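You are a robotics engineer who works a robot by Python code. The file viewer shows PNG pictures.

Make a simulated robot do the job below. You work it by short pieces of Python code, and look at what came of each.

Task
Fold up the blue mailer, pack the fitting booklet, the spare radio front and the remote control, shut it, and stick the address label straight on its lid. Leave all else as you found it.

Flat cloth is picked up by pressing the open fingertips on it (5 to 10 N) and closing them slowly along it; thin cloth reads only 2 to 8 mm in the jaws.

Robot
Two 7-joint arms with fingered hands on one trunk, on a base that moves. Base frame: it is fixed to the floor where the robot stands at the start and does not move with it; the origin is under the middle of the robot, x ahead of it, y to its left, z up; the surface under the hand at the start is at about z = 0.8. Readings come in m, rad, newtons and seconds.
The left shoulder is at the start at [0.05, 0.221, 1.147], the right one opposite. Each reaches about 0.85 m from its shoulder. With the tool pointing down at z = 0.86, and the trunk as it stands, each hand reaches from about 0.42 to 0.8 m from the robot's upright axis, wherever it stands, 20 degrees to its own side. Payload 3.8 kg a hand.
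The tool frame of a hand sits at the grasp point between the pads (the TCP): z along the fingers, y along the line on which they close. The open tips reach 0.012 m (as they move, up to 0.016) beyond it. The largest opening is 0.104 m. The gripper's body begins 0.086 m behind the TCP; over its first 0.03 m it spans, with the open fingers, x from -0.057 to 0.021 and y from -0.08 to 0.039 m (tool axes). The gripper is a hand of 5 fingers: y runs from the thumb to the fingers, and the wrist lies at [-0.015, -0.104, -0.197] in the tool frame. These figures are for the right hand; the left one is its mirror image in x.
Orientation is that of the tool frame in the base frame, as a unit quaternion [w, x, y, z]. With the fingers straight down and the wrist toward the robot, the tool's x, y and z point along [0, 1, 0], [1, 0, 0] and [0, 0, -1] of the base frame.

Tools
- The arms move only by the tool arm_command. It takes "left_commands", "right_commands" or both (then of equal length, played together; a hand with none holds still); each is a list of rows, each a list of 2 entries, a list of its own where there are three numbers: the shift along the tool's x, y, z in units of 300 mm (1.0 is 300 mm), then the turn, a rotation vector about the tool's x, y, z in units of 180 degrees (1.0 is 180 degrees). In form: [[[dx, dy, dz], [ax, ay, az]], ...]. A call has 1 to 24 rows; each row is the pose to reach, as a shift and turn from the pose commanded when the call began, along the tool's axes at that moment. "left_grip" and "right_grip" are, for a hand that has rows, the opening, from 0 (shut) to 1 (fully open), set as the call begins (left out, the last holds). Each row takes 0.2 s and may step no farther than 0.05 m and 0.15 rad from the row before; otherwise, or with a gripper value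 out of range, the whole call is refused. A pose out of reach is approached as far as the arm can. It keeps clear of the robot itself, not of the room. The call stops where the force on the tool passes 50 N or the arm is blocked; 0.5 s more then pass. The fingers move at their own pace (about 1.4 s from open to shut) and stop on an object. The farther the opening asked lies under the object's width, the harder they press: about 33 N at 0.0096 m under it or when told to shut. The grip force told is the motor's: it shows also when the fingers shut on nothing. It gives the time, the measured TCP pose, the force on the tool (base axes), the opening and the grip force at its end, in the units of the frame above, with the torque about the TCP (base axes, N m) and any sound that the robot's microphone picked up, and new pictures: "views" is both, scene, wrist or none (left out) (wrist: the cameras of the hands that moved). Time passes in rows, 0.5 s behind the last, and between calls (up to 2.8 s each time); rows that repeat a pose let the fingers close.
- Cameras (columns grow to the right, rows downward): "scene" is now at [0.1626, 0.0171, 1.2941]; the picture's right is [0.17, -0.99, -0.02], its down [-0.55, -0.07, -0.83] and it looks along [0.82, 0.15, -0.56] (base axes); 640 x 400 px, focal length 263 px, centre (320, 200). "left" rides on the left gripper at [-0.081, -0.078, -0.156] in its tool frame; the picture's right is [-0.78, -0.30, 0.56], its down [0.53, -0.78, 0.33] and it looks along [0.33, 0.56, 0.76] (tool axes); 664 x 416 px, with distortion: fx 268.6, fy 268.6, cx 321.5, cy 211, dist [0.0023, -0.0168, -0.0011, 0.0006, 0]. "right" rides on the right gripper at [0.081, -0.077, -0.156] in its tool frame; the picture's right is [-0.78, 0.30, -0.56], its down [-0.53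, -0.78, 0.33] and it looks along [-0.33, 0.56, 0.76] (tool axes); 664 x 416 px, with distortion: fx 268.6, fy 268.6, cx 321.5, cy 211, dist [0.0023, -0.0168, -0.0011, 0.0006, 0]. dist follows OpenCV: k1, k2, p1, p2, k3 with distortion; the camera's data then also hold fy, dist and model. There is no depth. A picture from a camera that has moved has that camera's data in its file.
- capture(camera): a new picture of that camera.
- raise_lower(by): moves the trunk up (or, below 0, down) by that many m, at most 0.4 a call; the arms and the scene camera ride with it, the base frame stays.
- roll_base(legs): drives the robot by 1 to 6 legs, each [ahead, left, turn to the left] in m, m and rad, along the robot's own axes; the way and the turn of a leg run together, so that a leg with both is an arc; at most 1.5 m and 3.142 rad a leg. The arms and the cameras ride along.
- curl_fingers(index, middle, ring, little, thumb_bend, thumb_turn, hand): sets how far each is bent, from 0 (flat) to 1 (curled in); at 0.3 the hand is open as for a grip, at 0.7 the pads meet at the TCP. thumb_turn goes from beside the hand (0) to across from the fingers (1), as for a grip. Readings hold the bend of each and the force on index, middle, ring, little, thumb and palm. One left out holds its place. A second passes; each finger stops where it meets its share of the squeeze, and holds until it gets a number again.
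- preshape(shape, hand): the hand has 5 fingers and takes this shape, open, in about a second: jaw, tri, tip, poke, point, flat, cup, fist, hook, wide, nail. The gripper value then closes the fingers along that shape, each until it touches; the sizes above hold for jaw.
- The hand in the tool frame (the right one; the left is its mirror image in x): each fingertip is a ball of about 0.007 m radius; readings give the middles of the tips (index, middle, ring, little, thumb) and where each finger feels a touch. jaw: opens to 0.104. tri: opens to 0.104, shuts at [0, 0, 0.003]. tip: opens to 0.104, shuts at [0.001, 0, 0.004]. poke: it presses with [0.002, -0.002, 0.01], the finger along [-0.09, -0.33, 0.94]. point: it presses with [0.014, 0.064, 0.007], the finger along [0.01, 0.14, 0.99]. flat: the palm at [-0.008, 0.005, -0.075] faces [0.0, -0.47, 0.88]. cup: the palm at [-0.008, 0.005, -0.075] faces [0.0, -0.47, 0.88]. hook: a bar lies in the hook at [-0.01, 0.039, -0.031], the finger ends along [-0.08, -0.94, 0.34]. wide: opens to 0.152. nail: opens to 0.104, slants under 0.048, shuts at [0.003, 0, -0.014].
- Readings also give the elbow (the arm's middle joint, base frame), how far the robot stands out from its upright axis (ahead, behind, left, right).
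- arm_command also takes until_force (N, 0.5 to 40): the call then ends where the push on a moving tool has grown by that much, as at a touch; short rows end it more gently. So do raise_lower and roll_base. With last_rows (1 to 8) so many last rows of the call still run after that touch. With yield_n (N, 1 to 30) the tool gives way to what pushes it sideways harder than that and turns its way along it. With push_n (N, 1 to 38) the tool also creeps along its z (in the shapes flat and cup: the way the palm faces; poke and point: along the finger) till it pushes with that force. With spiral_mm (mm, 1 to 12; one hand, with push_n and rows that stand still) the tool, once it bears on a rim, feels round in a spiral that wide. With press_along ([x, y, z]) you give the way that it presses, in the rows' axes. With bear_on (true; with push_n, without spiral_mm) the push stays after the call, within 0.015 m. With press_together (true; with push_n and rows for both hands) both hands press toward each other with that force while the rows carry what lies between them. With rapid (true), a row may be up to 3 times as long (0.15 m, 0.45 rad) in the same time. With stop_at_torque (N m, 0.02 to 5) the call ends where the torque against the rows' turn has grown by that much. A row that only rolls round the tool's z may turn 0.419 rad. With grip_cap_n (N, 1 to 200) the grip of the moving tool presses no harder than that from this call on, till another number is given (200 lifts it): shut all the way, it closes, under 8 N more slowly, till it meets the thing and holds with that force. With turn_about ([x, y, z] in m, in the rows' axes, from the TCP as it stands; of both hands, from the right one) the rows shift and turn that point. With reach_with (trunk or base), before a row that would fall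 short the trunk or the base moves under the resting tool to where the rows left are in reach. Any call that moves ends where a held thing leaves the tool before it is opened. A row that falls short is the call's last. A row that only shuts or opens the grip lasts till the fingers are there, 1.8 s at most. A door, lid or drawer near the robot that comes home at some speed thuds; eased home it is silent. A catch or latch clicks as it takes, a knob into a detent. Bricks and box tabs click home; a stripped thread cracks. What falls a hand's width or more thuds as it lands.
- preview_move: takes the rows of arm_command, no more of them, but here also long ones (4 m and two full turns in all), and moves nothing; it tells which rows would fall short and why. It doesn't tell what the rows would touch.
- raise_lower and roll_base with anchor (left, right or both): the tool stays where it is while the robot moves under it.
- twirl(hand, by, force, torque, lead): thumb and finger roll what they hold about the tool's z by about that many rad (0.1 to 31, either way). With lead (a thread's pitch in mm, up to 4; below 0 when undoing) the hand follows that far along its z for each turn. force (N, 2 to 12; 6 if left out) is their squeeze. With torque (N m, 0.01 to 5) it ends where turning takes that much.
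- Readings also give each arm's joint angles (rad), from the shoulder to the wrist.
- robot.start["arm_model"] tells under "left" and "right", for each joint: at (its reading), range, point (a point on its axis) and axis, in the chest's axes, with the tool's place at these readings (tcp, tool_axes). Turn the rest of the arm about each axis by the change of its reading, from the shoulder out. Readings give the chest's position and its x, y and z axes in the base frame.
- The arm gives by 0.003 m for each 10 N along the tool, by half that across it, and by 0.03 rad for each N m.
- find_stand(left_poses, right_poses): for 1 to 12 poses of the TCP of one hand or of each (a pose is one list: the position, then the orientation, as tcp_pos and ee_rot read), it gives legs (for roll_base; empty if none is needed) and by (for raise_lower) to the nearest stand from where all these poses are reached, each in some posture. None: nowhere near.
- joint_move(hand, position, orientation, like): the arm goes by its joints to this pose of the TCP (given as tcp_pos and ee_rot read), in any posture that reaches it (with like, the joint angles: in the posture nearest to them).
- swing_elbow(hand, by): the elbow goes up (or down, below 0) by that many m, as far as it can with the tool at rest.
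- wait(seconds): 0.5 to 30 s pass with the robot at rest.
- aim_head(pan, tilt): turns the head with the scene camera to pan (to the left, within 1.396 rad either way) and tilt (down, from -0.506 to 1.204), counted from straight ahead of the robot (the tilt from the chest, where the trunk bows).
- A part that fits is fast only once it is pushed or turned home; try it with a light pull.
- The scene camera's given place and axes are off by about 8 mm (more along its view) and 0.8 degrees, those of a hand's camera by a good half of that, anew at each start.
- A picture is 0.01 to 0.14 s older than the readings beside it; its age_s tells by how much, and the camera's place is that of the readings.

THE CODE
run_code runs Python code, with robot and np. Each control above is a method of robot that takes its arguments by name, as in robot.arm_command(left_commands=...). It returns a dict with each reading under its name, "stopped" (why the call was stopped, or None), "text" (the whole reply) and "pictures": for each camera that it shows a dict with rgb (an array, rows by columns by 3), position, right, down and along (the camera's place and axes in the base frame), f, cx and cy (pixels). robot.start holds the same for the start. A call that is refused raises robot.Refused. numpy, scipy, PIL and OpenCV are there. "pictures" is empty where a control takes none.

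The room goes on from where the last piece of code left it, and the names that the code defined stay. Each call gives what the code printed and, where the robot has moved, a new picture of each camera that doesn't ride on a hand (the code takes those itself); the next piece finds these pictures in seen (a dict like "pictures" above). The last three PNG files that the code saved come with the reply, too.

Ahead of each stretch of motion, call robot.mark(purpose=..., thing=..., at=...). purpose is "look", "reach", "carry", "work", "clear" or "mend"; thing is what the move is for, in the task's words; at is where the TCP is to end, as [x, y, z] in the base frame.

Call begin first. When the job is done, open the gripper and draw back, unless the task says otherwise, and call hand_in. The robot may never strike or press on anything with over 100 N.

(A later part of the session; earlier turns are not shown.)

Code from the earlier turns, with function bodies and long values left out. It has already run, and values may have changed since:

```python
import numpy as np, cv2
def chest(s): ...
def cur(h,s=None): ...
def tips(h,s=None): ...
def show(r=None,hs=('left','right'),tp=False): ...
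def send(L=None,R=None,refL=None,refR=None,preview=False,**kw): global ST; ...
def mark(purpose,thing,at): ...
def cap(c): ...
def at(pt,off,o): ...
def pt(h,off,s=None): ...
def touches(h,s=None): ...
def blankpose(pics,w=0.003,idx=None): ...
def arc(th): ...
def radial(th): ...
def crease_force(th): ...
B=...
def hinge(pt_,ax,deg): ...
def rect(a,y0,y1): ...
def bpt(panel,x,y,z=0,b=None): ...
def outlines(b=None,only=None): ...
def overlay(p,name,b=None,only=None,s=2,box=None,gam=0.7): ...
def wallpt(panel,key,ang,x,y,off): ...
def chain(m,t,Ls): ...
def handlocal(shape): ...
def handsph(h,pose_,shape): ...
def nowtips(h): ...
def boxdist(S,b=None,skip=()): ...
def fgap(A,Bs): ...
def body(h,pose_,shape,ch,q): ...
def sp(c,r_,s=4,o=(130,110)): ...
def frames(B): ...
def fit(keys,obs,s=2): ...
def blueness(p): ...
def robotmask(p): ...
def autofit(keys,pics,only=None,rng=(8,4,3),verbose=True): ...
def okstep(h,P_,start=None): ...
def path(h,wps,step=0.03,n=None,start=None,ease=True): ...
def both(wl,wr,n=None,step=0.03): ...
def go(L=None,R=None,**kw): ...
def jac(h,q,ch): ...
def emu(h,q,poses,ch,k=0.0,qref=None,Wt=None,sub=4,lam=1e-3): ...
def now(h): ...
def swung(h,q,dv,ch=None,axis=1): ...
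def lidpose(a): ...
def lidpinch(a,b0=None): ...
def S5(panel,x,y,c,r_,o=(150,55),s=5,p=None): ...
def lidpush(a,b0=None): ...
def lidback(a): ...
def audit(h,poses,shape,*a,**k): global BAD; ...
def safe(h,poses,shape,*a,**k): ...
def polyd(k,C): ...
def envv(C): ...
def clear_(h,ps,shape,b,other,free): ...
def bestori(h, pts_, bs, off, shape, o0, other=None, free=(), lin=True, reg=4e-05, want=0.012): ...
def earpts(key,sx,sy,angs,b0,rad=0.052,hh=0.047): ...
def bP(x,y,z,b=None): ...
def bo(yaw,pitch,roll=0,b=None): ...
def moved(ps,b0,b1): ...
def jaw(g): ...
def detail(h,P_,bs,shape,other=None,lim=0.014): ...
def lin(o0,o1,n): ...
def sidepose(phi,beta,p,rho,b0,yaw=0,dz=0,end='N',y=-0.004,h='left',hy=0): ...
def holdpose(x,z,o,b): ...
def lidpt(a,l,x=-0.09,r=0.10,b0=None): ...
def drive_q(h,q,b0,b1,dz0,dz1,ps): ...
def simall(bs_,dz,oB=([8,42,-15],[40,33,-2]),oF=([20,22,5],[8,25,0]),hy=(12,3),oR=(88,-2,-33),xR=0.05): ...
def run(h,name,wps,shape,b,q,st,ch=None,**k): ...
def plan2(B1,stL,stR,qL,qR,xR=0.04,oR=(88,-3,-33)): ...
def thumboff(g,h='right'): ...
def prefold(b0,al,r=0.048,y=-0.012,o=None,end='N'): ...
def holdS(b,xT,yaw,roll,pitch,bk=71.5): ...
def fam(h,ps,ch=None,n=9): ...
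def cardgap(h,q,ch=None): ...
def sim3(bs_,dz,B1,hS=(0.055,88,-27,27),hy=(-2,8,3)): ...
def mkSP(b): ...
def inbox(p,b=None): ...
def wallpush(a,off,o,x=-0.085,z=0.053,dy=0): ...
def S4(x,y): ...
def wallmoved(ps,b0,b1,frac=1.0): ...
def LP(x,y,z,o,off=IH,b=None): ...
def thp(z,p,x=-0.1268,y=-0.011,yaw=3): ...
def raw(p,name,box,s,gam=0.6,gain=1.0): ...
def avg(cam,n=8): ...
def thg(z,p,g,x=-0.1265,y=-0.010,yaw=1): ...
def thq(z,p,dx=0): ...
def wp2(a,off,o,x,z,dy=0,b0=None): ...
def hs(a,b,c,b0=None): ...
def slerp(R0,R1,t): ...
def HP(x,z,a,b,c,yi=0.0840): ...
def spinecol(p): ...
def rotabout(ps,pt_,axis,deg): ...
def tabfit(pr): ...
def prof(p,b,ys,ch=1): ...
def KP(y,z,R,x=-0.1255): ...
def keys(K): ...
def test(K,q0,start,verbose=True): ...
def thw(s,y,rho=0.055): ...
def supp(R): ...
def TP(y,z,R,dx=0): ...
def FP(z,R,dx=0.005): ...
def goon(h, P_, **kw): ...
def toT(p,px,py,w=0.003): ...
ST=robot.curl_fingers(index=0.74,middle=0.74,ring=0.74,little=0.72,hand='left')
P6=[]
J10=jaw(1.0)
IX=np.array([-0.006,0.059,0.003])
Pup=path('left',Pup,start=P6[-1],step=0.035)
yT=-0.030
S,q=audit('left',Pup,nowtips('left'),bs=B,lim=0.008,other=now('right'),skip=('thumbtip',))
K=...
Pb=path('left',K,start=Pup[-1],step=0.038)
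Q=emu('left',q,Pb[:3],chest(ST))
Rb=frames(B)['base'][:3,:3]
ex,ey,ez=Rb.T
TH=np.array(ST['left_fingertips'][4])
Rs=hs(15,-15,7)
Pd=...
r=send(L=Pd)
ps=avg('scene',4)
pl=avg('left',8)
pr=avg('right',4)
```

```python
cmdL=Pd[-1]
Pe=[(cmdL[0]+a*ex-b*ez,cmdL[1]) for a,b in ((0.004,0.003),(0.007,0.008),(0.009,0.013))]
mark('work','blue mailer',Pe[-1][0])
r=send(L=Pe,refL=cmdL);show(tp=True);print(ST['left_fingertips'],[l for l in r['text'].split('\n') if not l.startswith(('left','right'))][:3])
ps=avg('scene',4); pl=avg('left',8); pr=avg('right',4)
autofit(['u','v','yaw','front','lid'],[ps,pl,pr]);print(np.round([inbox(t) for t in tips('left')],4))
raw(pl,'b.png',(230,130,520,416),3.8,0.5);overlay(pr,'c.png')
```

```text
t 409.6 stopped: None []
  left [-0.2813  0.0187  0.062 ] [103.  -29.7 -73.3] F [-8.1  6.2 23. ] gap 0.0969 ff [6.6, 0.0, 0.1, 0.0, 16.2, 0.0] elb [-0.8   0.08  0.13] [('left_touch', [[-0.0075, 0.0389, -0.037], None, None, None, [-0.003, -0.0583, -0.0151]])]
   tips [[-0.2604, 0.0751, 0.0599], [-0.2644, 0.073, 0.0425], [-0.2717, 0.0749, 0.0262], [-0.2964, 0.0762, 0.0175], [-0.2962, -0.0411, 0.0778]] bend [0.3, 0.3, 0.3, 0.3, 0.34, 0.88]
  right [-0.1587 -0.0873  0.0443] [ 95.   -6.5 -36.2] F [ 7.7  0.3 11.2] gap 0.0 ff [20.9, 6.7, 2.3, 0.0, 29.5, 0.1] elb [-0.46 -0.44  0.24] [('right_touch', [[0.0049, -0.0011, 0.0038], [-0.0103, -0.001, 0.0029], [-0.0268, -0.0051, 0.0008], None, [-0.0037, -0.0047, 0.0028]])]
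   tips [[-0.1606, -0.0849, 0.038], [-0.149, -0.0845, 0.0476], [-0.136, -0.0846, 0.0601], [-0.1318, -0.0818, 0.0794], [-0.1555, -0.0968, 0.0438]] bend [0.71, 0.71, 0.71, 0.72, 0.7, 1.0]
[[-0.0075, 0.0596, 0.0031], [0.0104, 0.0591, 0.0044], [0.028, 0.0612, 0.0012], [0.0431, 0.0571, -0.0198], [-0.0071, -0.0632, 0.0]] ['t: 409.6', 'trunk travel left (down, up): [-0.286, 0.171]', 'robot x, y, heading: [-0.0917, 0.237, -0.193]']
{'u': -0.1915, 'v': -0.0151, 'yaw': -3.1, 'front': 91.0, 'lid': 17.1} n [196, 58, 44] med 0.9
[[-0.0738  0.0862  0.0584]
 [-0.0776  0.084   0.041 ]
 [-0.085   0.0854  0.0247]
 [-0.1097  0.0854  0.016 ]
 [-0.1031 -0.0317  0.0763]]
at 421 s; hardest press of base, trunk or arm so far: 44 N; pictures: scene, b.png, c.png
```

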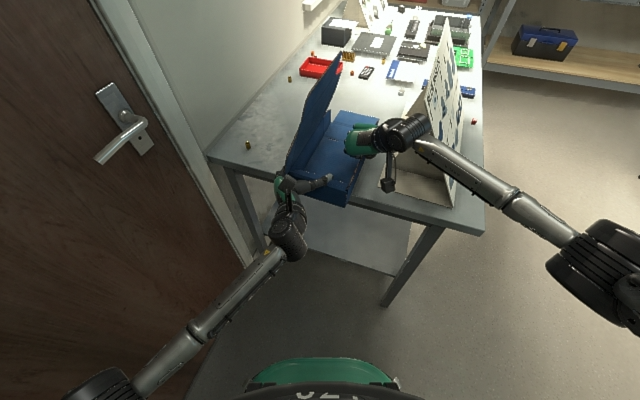

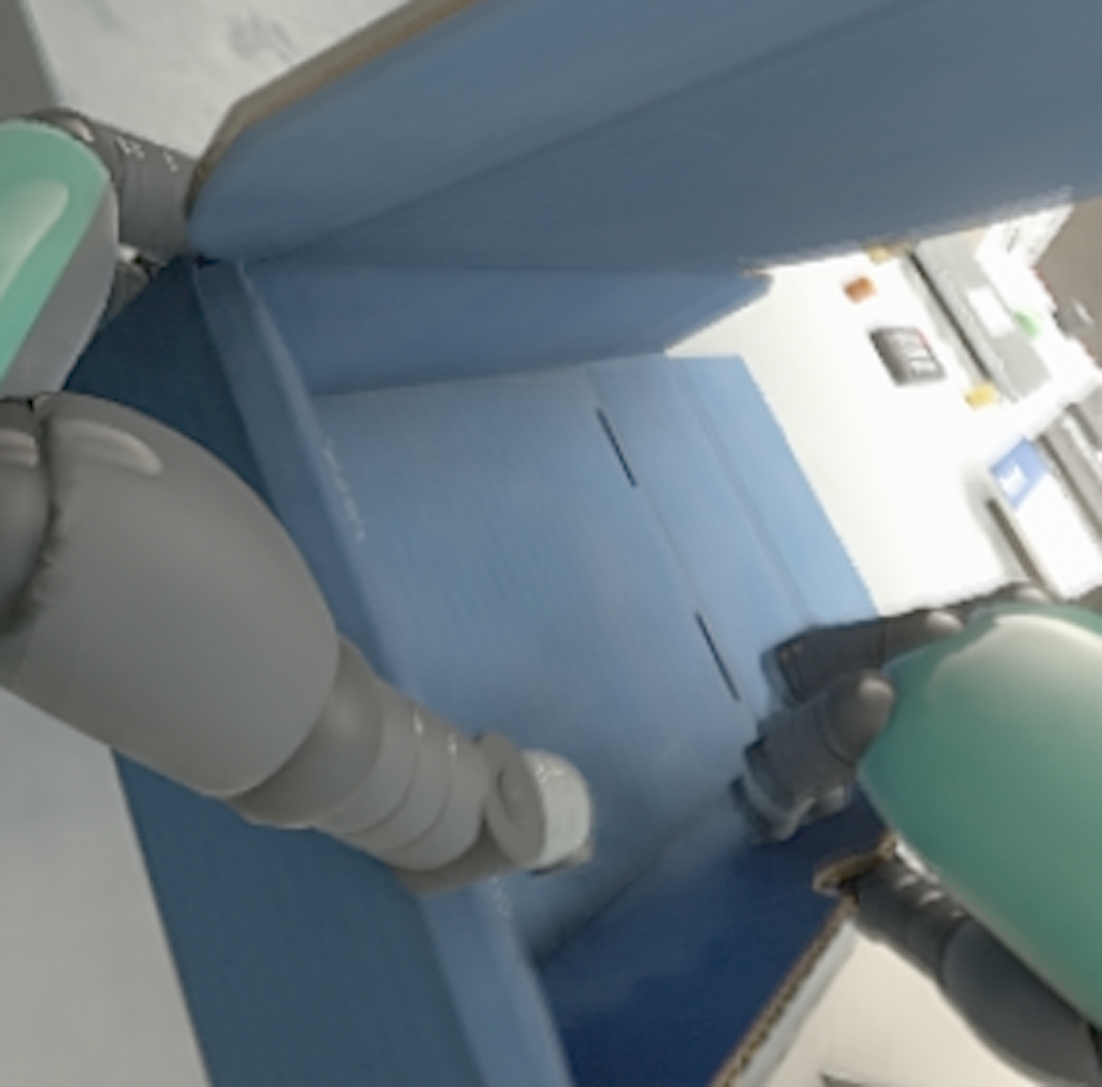

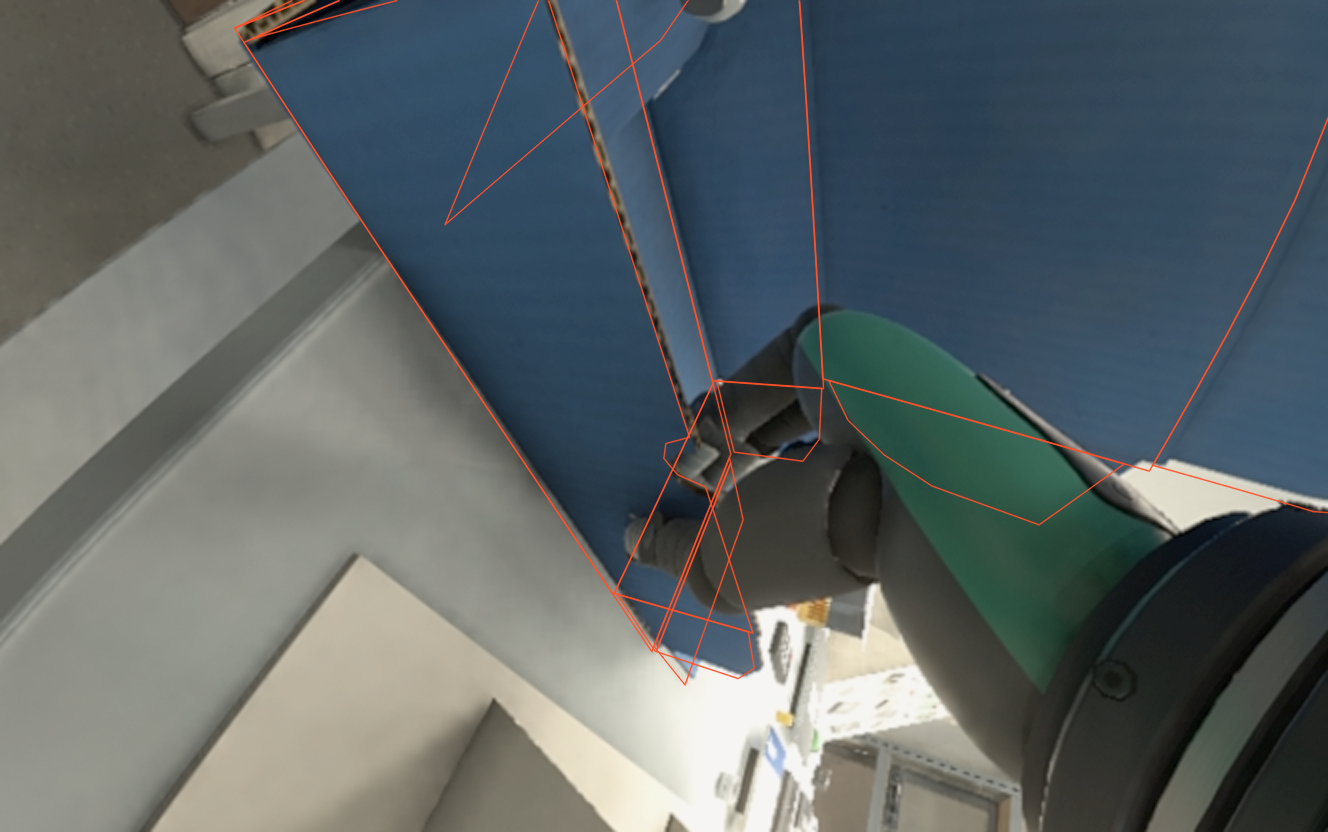

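```python
pl=cap('left');pr=cap('right');ps=cap('scene')
raw(pl,'b.png',(230,130,520,416),3.8,0.5);overlay(pr,'c.png');overlay(ps,'a.png',s=5,box=(230,30,430,230))
```

```text
at 425 s; hardest press of base, trunk or arm so far: 44 N; pictures: b.png, c.png, a.png
```

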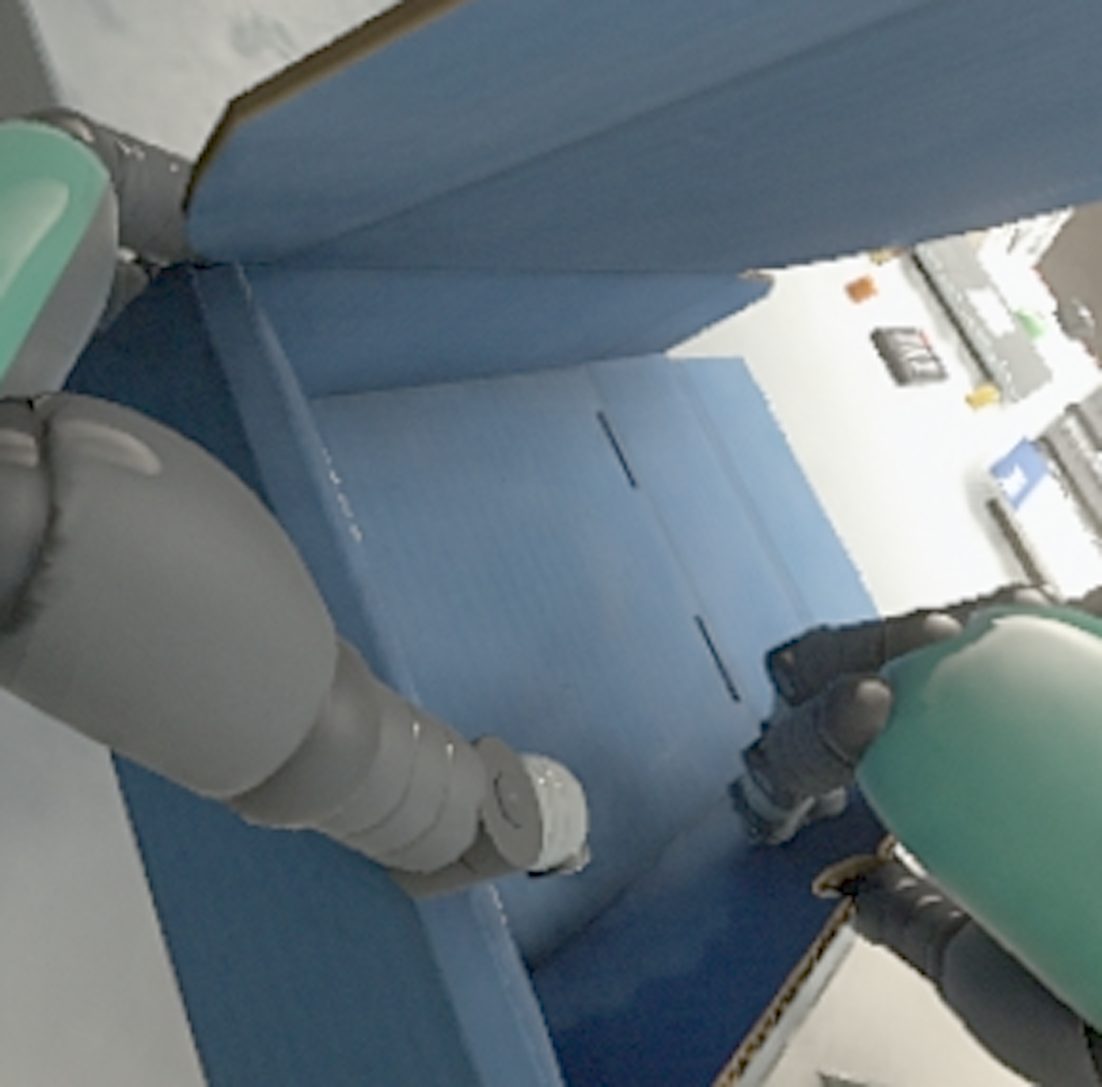

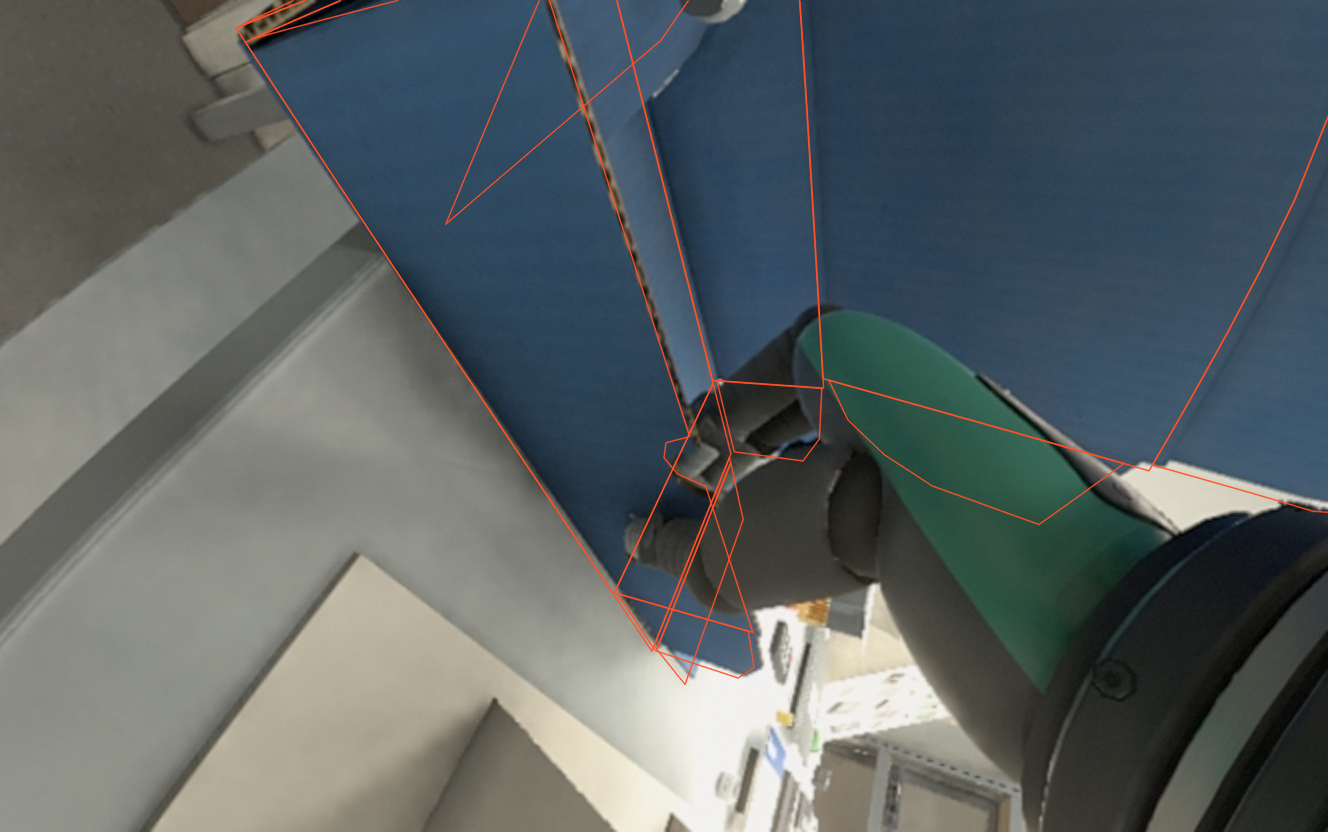

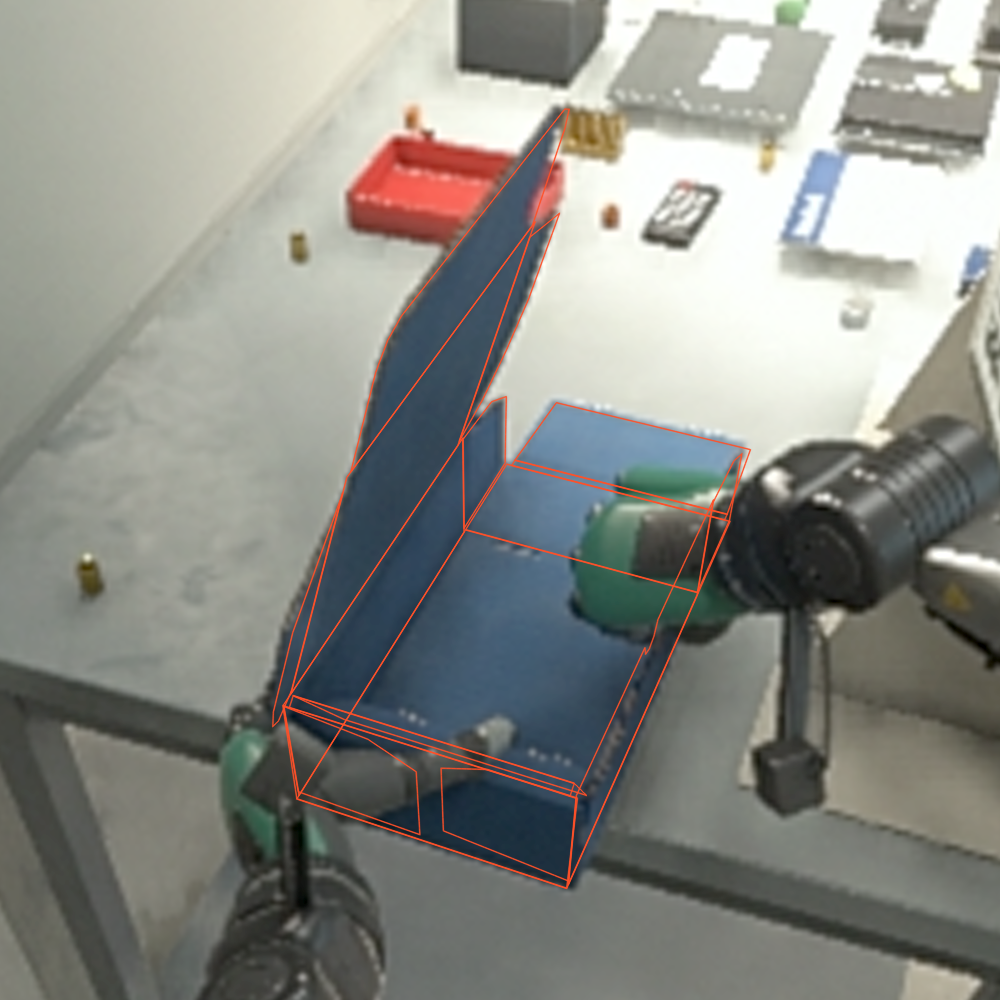

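```python
Rb=frames(B)['base'][:3,:3];ex,ey,ez=Rb.T
cmdL=Pe[-1];print(inbox(cmdL[0]+cmdL[1]@TH))
Rs2=hs(19,-15,6)
Pf=[at(bP(-0.104,-0.026,0.068),TH,cmdL[1]),at(bP(-0.111,-0.024,0.080),TH,Rs),at(bP(-0.125,-0.022,0.083),TH,Rs),at(bP(-0.137,-0.021,0.076),TH,slerp(Rs,Rs2,0.5)),at(bP(-0.139,-0.021,0.060),TH,Rs2)]
assert okstep('left',Pf,cmdL)
S,q=audit('left',Pf,J10,bs=dict(B,back=85,sN=85),lim=0.006)
mark('mend','blue mailer',Pf[-1][0])
goon('left',Pf,refL=cmdL);show(tp=True);print(ST['left_fingertips'])
ps=avg('scene',2); pl=avg('left',2); pr=avg('right',2)
B.update(back=85,lid=15,sN=85)
autofit(['u','v','yaw','front','lid'],[ps,pl,pr]);print(np.round([inbox(t) for t in tips('left')],4))
overlay(pl,'b.png');overlay(pr,'c.png')
```

```text
[-0.09922529 -0.02967987  0.057     ]
left err 0.000 {'back': (-0.0, 'f0tip', 0), 'lid': (0.001, 'f0tip', 1), 'eFN': (-0.002, 'thumbtip', 0), 'eBN': (0.002, 'f1', 0), 'sN': (-0.007, 'thumb', 0), 's1N': (-0.007, 'thumb', 0), 's2N': (-0.01, 'thumbtip', 0), 'wN': (0.005, 'mcp', 0)} min|j6| 0.79 limit j7 0.27 q [ 0.12  0.33 -0.7   1.79 -0.8  -0.82  2.64]
t 427.0 stopped: None []
  left [-0.3168  0.0271  0.0617] [ 95.5 -22.6 -70.4] F [-0.5  1.4 12.8] gap 0.0942 ff [0.1, 0.0, 0.0, 0.0, 12.5, 0.0] elb [-0.84  0.1   0.13] [('left_touch', [None, None, None, None, [-0.0041, -0.0632, 0.0067]])]
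   tips [[-0.2968, 0.0815, 0.0588], [-0.3001, 0.0818, 0.0429], [-0.3083, 0.0842, 0.0271], [-0.3334, 0.0861, 0.0198], [-0.3289, -0.0289, 0.0776]] bend [0.31, 0.3, 0.3, 0.31, 0.36, 0.88]
  right [-0.1591 -0.0875  0.0441] [ 94.9  -6.5 -36.2] F [ 3.8 -0.2 11.8] gap 0.0 ff [20.0, 8.8, 2.9, 0.1, 32.2, 0.0] elb [-0.46 -0.44  0.24] [('right_touch', [[0.0048, -0.0015, 0.0037], [-0.0095, -0.0032, 0.003], [-0.0271, -0.0039, 0.001], None, [-0.0027, -0.0042, 0.0029]])]
   tips [[-0.161, -0.0851, 0.0383], [-0.1484, -0.0851, 0.0479], [-0.1363, -0.0848, 0.0599], [-0.1321, -0.0821, 0.0792], [-0.1558, -0.097, 0.0436]] bend [0.71, 0.72, 0.71, 0.72, 0.7, 1.0]
[[-0.0057, 0.0577, 0.0026], [0.0104, 0.0591, 0.0044], [0.028, 0.0612, 0.0012], [0.0431, 0.0571, -0.0198], [-0.0092, -0.0588, 0.001]]
{'u': -0.188, 'v': -0.0138, 'yaw': -1.7, 'front': 91.8, 'lid': 17.7} n [145, 48, 52] med 0.76
[[-0.1116  0.092   0.0573]
 [-0.115   0.0922  0.0414]
 [-0.1233  0.0943  0.0256]
 [-0.1484  0.0955  0.0183]
 [-0.1404 -0.0194  0.0761]]
at 428 s; hardest press of base, trunk or arm so far: 44 N; pictures: scene, b.png, c.png
```

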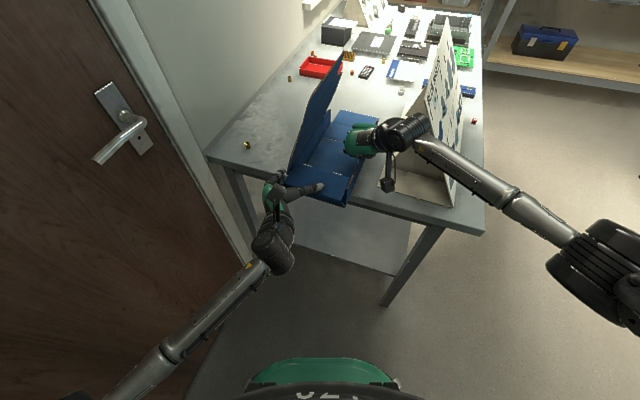

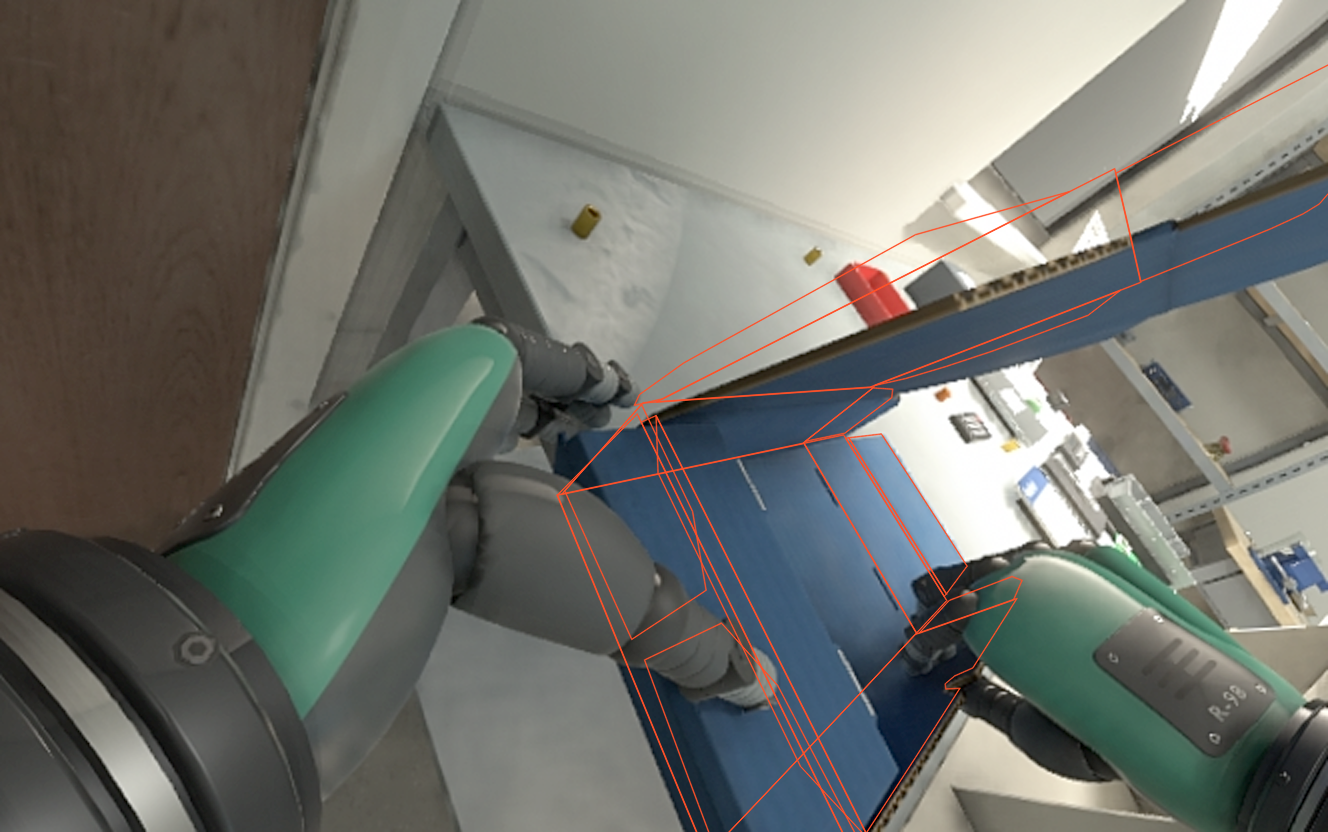

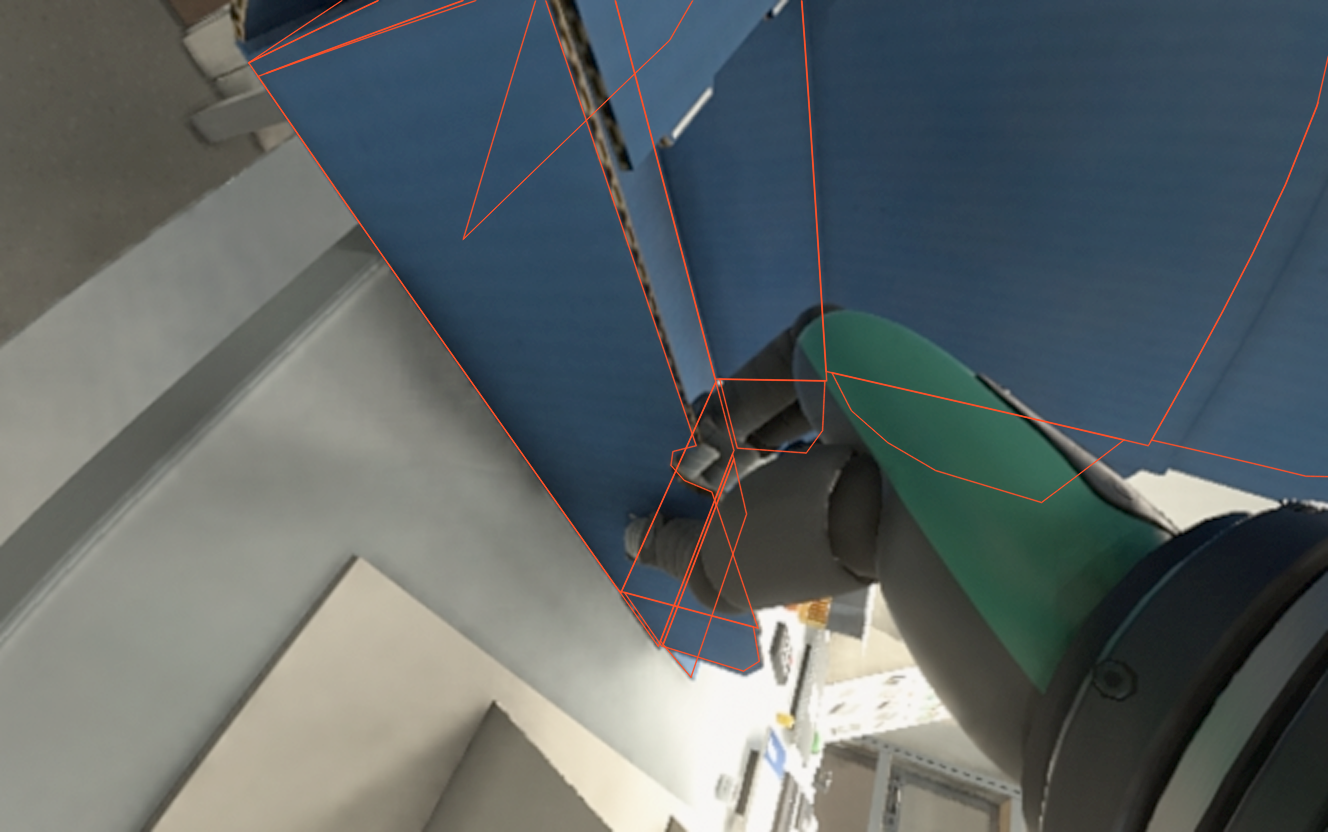

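```python
Rb=frames(B)['base'][:3,:3];ex,ey,ez=Rb.T
cmdL=Pf[-1]
Pg=[(cmdL[0]+a*ex+b*ez,cmdL[1]) for a,b in ((0.002,0.012),(0.003,0.024),(0.0,0.033))]
S,q=audit('left',Pg,J10,bs=dict(B,back=90,lid=18,sN=70),lim=0.008)
mark('mend','blue mailer',Pg[-1][0])
goon('left',Pg,refL=cmdL);show(tp=True);print(ST['left_fingertips'])
ps=avg('scene',2); pl=avg('left',2); pr=avg('right',2)
B.update(back=85,lid=16,sN=80,s1N=68,s2N=68)
autofit(['u','v','yaw','front','lid'],[ps,pl,pr]);print(np.round([inbox(t) for t in tips('left')],4))
overlay(pl,'b.png');overlay(pr,'c.png')
```

```text
left err 0.000 {'sN': (-0.005, 'thumbtip', 0), 's1N': (-0.008, 'thumbtip', 0), 's2N': (-0.007, 'thumbtip', 0)} min|j6| 0.84 limit j7 0.41 q [ 0.12  0.34 -0.68  1.89 -0.71 -0.88  2.53]
t 429.3 stopped: None []
  left [-0.3175  0.0276  0.088 ] [ 90.  -17.  -69.8] F [ 0.4  0.3 -0.5] gap 0.0994 ff [0.1, 0.1, 0.0, 0.0, 0.1, 0.1] elb [-0.83  0.11  0.13] []
   tips [[-0.2974, 0.082, 0.0867], [-0.3009, 0.0828, 0.0708], [-0.3093, 0.0858, 0.0551], [-0.3345, 0.088, 0.0483], [-0.3318, -0.0291, 0.0924]] bend [0.31, 0.3, 0.3, 0.31, 0.32, 1.0]
  right [-0.1591 -0.0873  0.044 ] [ 94.9  -6.5 -36.1] F [ 1.8 -1.4 12.2] gap 0.0 ff [19.9, 8.7, 3.3, 0.0, 33.0, 0.1] elb [-0.46 -0.44  0.24] [('right_touch', [[0.0047, -0.0016, 0.004], [-0.0094, -0.0023, 0.0032], [-0.0271, -0.0044, 0.0008], None, [-0.0024, -0.0048, 0.0024]])]
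   tips [[-0.1619, -0.0865, 0.039], [-0.1484, -0.0849, 0.0477], [-0.136, -0.0858, 0.0595], [-0.1321, -0.0818, 0.0791], [-0.1558, -0.0968, 0.0435]] bend [0.71, 0.72, 0.71, 0.72, 0.7, 1.0]
[[-0.0057, 0.0577, 0.0026], [0.0104, 0.0591, 0.0044], [0.028, 0.0612, 0.0012], [0.0431, 0.0571, -0.0198], [0.0008, -0.0586, 0.0024]]
{'u': -0.1909, 'v': -0.016, 'yaw': -2.2, 'front': 91.7, 'lid': 17.9} n [169, 98, 59] med 0.52
[[-0.1101  0.0939  0.0852]
 [-0.1137  0.0945  0.0693]
 [-0.1222  0.0972  0.0536]
 [-0.1474  0.0984  0.0468]
 [-0.1403 -0.0185  0.0909]]
at 429 s; hardest press of base, trunk or arm so far: 44 N; pictures: scene, b.png, c.png
```

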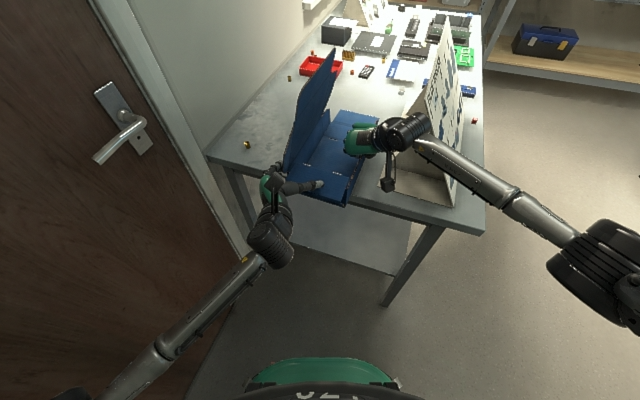

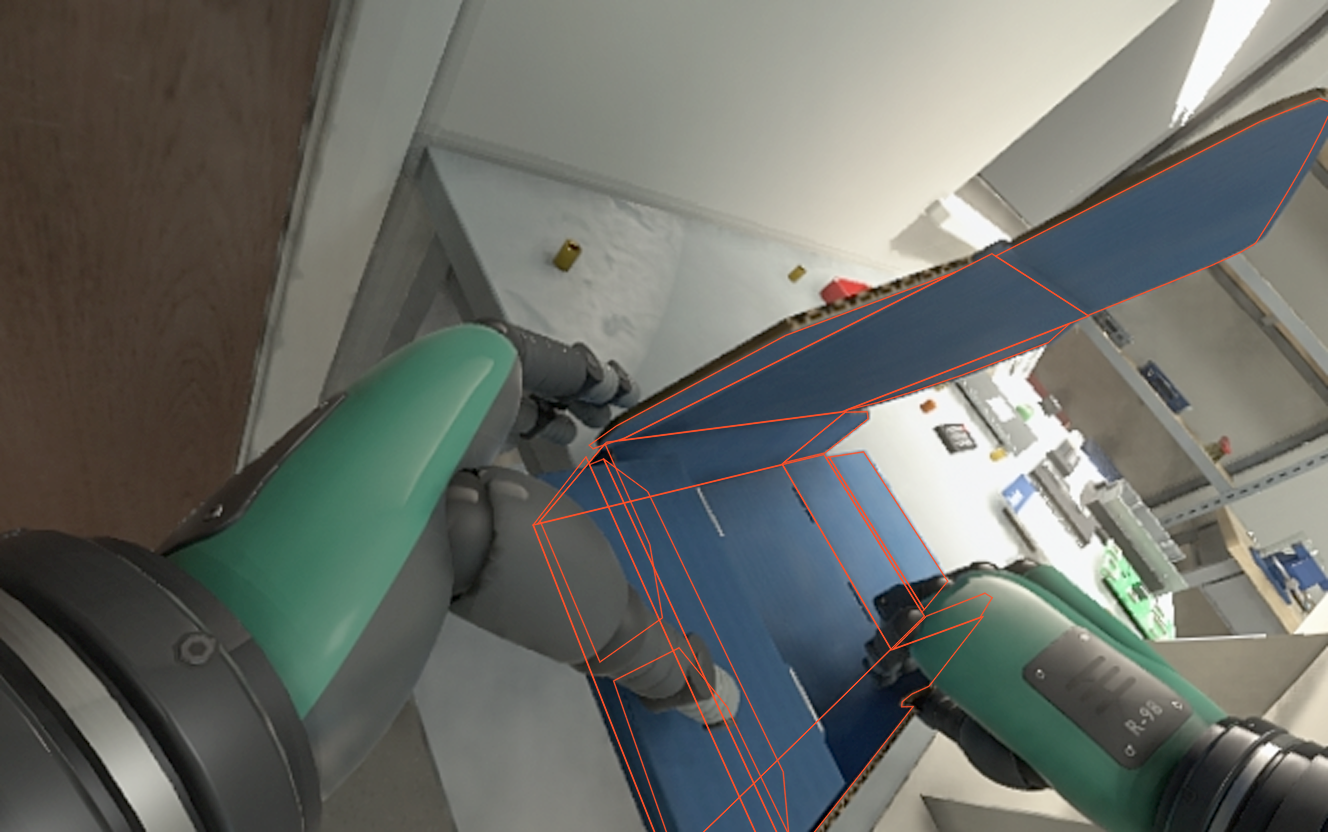

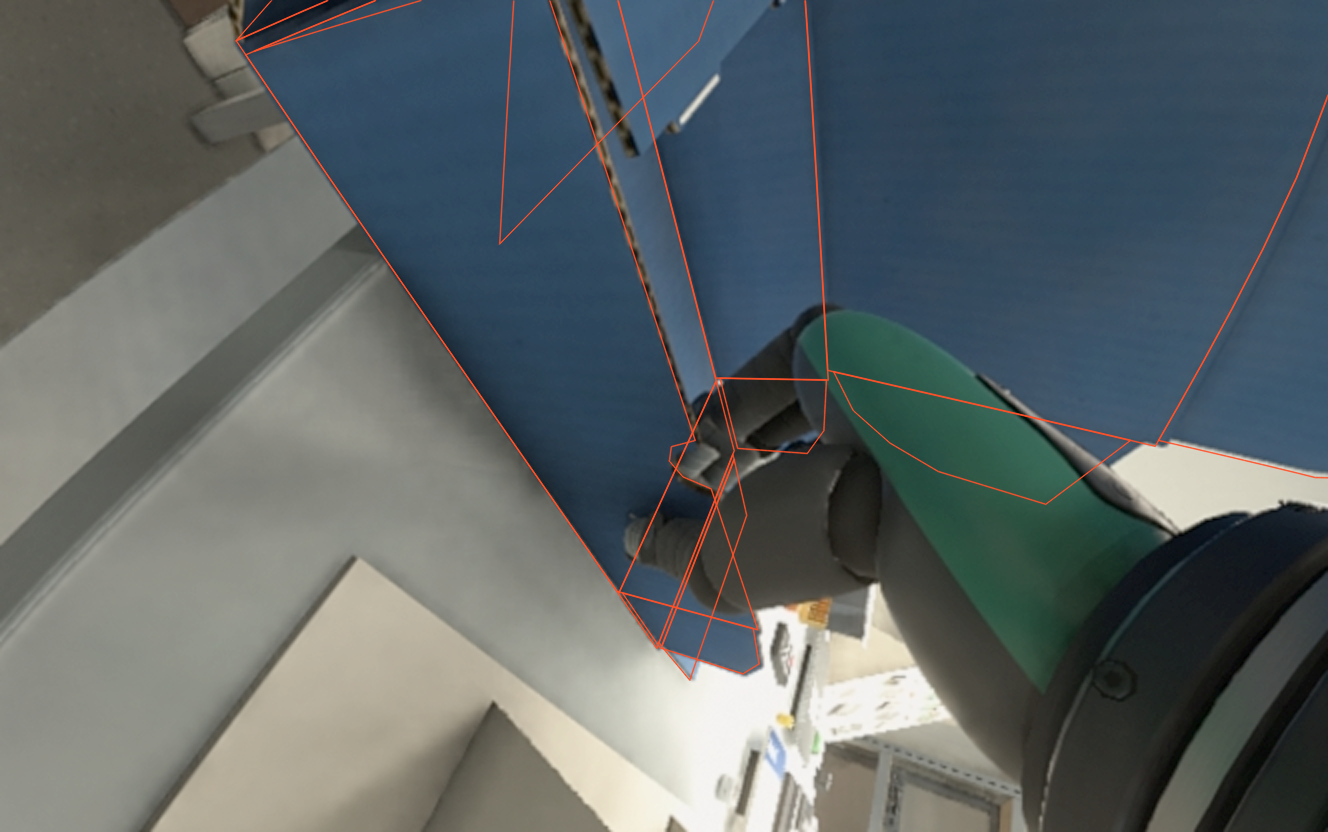

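```python
B.update(sN=55,s1N=62,s2N=62);Rb=frames(B)['base'][:3,:3];ex,ey,ez=Rb.T
THn=np.array([0.0005,-0.059,0.002]);NT=THn+np.array([-0.0015,-0.005,0.008]);xw=-0.1185
Ri=hs(21,-12,6);Ro=hs(22,11,-5);d=Rb.T@Ri@(IX-THn);yT=0.0815-d[1];print(d,yT)
y1=yT+0.014
Ph=path('left',[at(bP(-0.168,y1,0.088),THn,Ri),at(bP(-0.184,y1,0.066),THn,Ri),at(bP(-0.176,y1,0.043),THn,Ri),at(thw(58,y1)-0.003*ex,THn,Ri)],step=0.022)
Ph+=[at(thw(s,y1)-0.002*ex,THn,Ri) for s in (70,80)]+[TP(y1-0.002,0.055,Ri,dx=-0.003)]
Ph+=[TP(yT+0.006,0.056,Ri,dx=-0.001),TP(yT,0.056,Ri,dx=0),TP(yT,0.056,Ri,dx=0.003),TP(yT,0.056,Ri,dx=0.006)]
Ph+=[TP(yT,0.056,slerp(Ri,Ro,t),dx=0.0065) for t in (0.18,0.47,0.76,1)]
print(len(Ph),okstep('left',Ph))
S,q=audit('left',Ph[:7],J10,bs=B,lim=0.008);S,q=audit('left',Ph[7:],J10,bs=dict(B,sN=90,back=90,lid=16),lim=0.008,q0=q,skip=('thumbtip',))
overlay(pl,'b.png')
```

```text
[ 0.02339599  0.11569698 -0.00583845] -0.03419697638443517
17 True
left err 0.000 {'sN': (-0.008, 'thumbtip', 6), 's1N': (-0.006, 'thumbtip', 6), 's2N': (-0.0, 'thumbtip', 6)} min|j6| 0.90 limit j7 0.33 q [ 0.09  0.29 -0.7   1.8  -0.85 -0.91  2.64]
left err 0.000 {'back': (-0.003, 'f1tip', 3), 'lid': (0.006, 'f0tip', 7), 'eBN': (-0.002, 'f1tip', 4), 'sN': (-0.002, 'f1tip', 3), 's1N': (0.007, 'f0tip', 8), 's2N': (0.007, 'f0tip', 5)} min|j6| 0.91 limit j7 0.31 q [ 0.16  0.02 -0.78  1.6  -1.21 -1.29  2.69]
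at 429 s; hardest press of base, trunk or arm so far: 44 N; pictures: b.png
```

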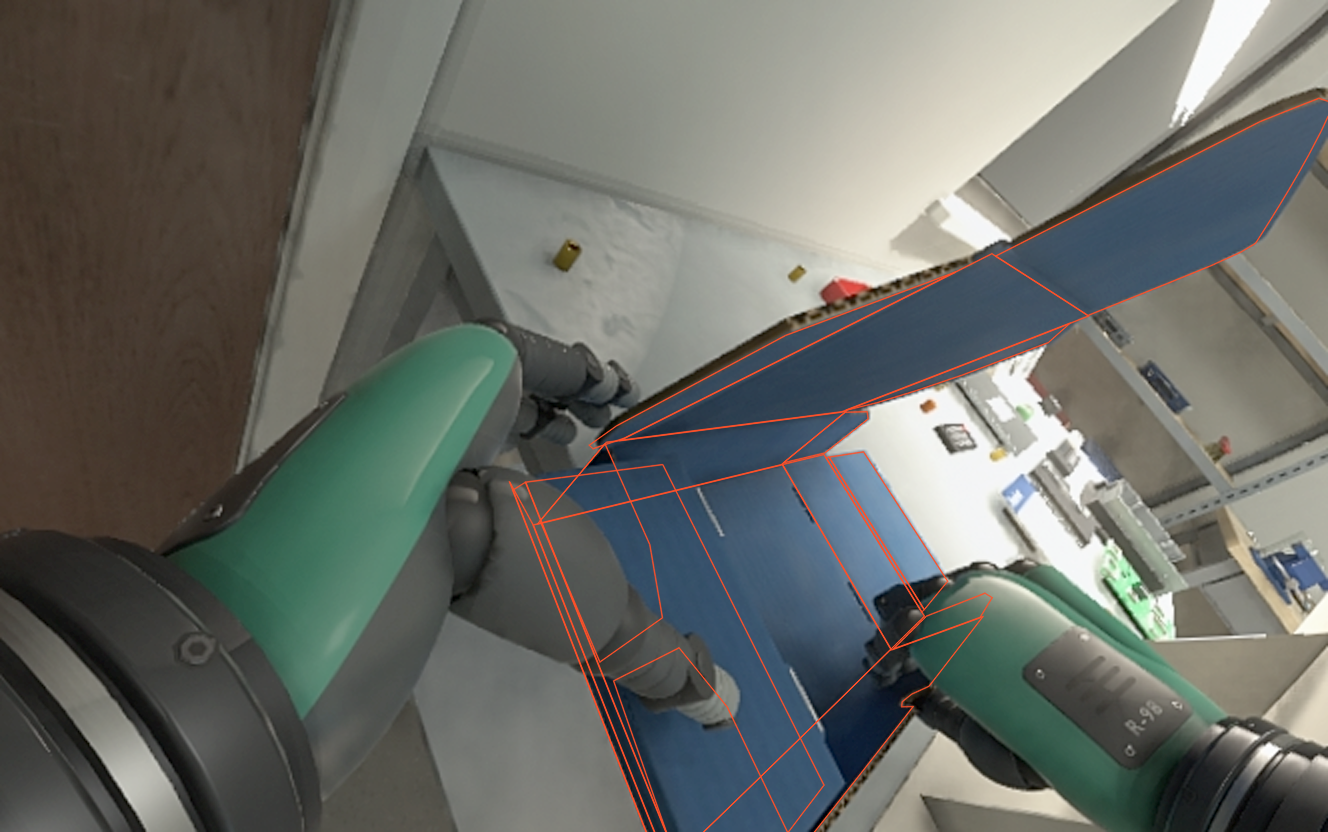

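```python
pR,RR=cur('right')
mark('work','blue mailer',Ph[-1][0])
r=send(L=Ph,R=[(pR-0.0015*ey-0.001*ez,RR)]);show(tp=True);print(ST['left_fingertips'])
ps=avg('scene',2); pl=avg('left',2); pr=avg('right',2)
B.update(back=89,lid=17,sN=90,s1N=68,s2N=68)
autofit(['u','v','yaw','front','lid'],[ps,pl,pr]);print(np.round([inbox(t) for t in tips('left')],4))
overlay(pl,'b.png');overlay(pr,'c.png')
```

```text
t 433.2 stopped: None []
  left [-0.3253  0.0122  0.0643] [ 84.6  11.9 -67.7] F [-9.  -0.6  0.7] gap 0.0954 ff [0.0, 0.0, 0.0, 0.0, 9.9, 0.0] elb [-0.8   0.02  0.12] [('left_touch', [None, None, None, None, [-0.0036, -0.0663, 0.0069]])]
   tips [[-0.3255, 0.0687, 0.0729], [-0.331, 0.0717, 0.0577], [-0.3408, 0.0741, 0.0428], [-0.3654, 0.068, 0.0363], [-0.3186, -0.0461, 0.0587]] bend [0.31, 0.3, 0.3, 0.31, 0.36, 0.99]
  right [-0.1572 -0.0881  0.0431] [ 95.   -6.5 -36.3] F [ 6.1  1.3 13.3] gap 0.0 ff [20.4, 9.2, 3.3, 0.0, 31.8, 0.1] elb [-0.46 -0.44  0.24] [('right_touch', [[0.0053, -0.0007, 0.0037], [-0.0101, -0.0027, 0.0028], [-0.026, -0.0039, 0.0016], None, [-0.0034, -0.0058, 0.0027]])]
   tips [[-0.1592, -0.0851, 0.0379], [-0.1465, -0.0857, 0.0469], [-0.1339, -0.0856, 0.0589], [-0.1303, -0.0826, 0.0783], [-0.1539, -0.0976, 0.0426]] bend [0.71, 0.72, 0.71, 0.72, 0.7, 1.0]
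[[-0.0059, 0.0567, 0.0034], [0.0104, 0.0591, 0.0044], [0.028, 0.0612, 0.0012], [0.0431, 0.0571, -0.0198], [0.0005, -0.0589, 0.0013]]
{'u': -0.1906, 'v': -0.0151, 'yaw': -2.6, 'front': 92.0, 'lid': 14.4} n [185, 90, 67] med 0.72
[[-0.1385  0.0775  0.0714]
 [-0.1441  0.0804  0.0562]
 [-0.154   0.0823  0.0413]
 [-0.1784  0.0751  0.0348]
 [-0.1264 -0.0367  0.0572]]
at 438 s; hardest press of base, trunk or arm so far: 44 N; pictures: scene, b.png, c.png
```

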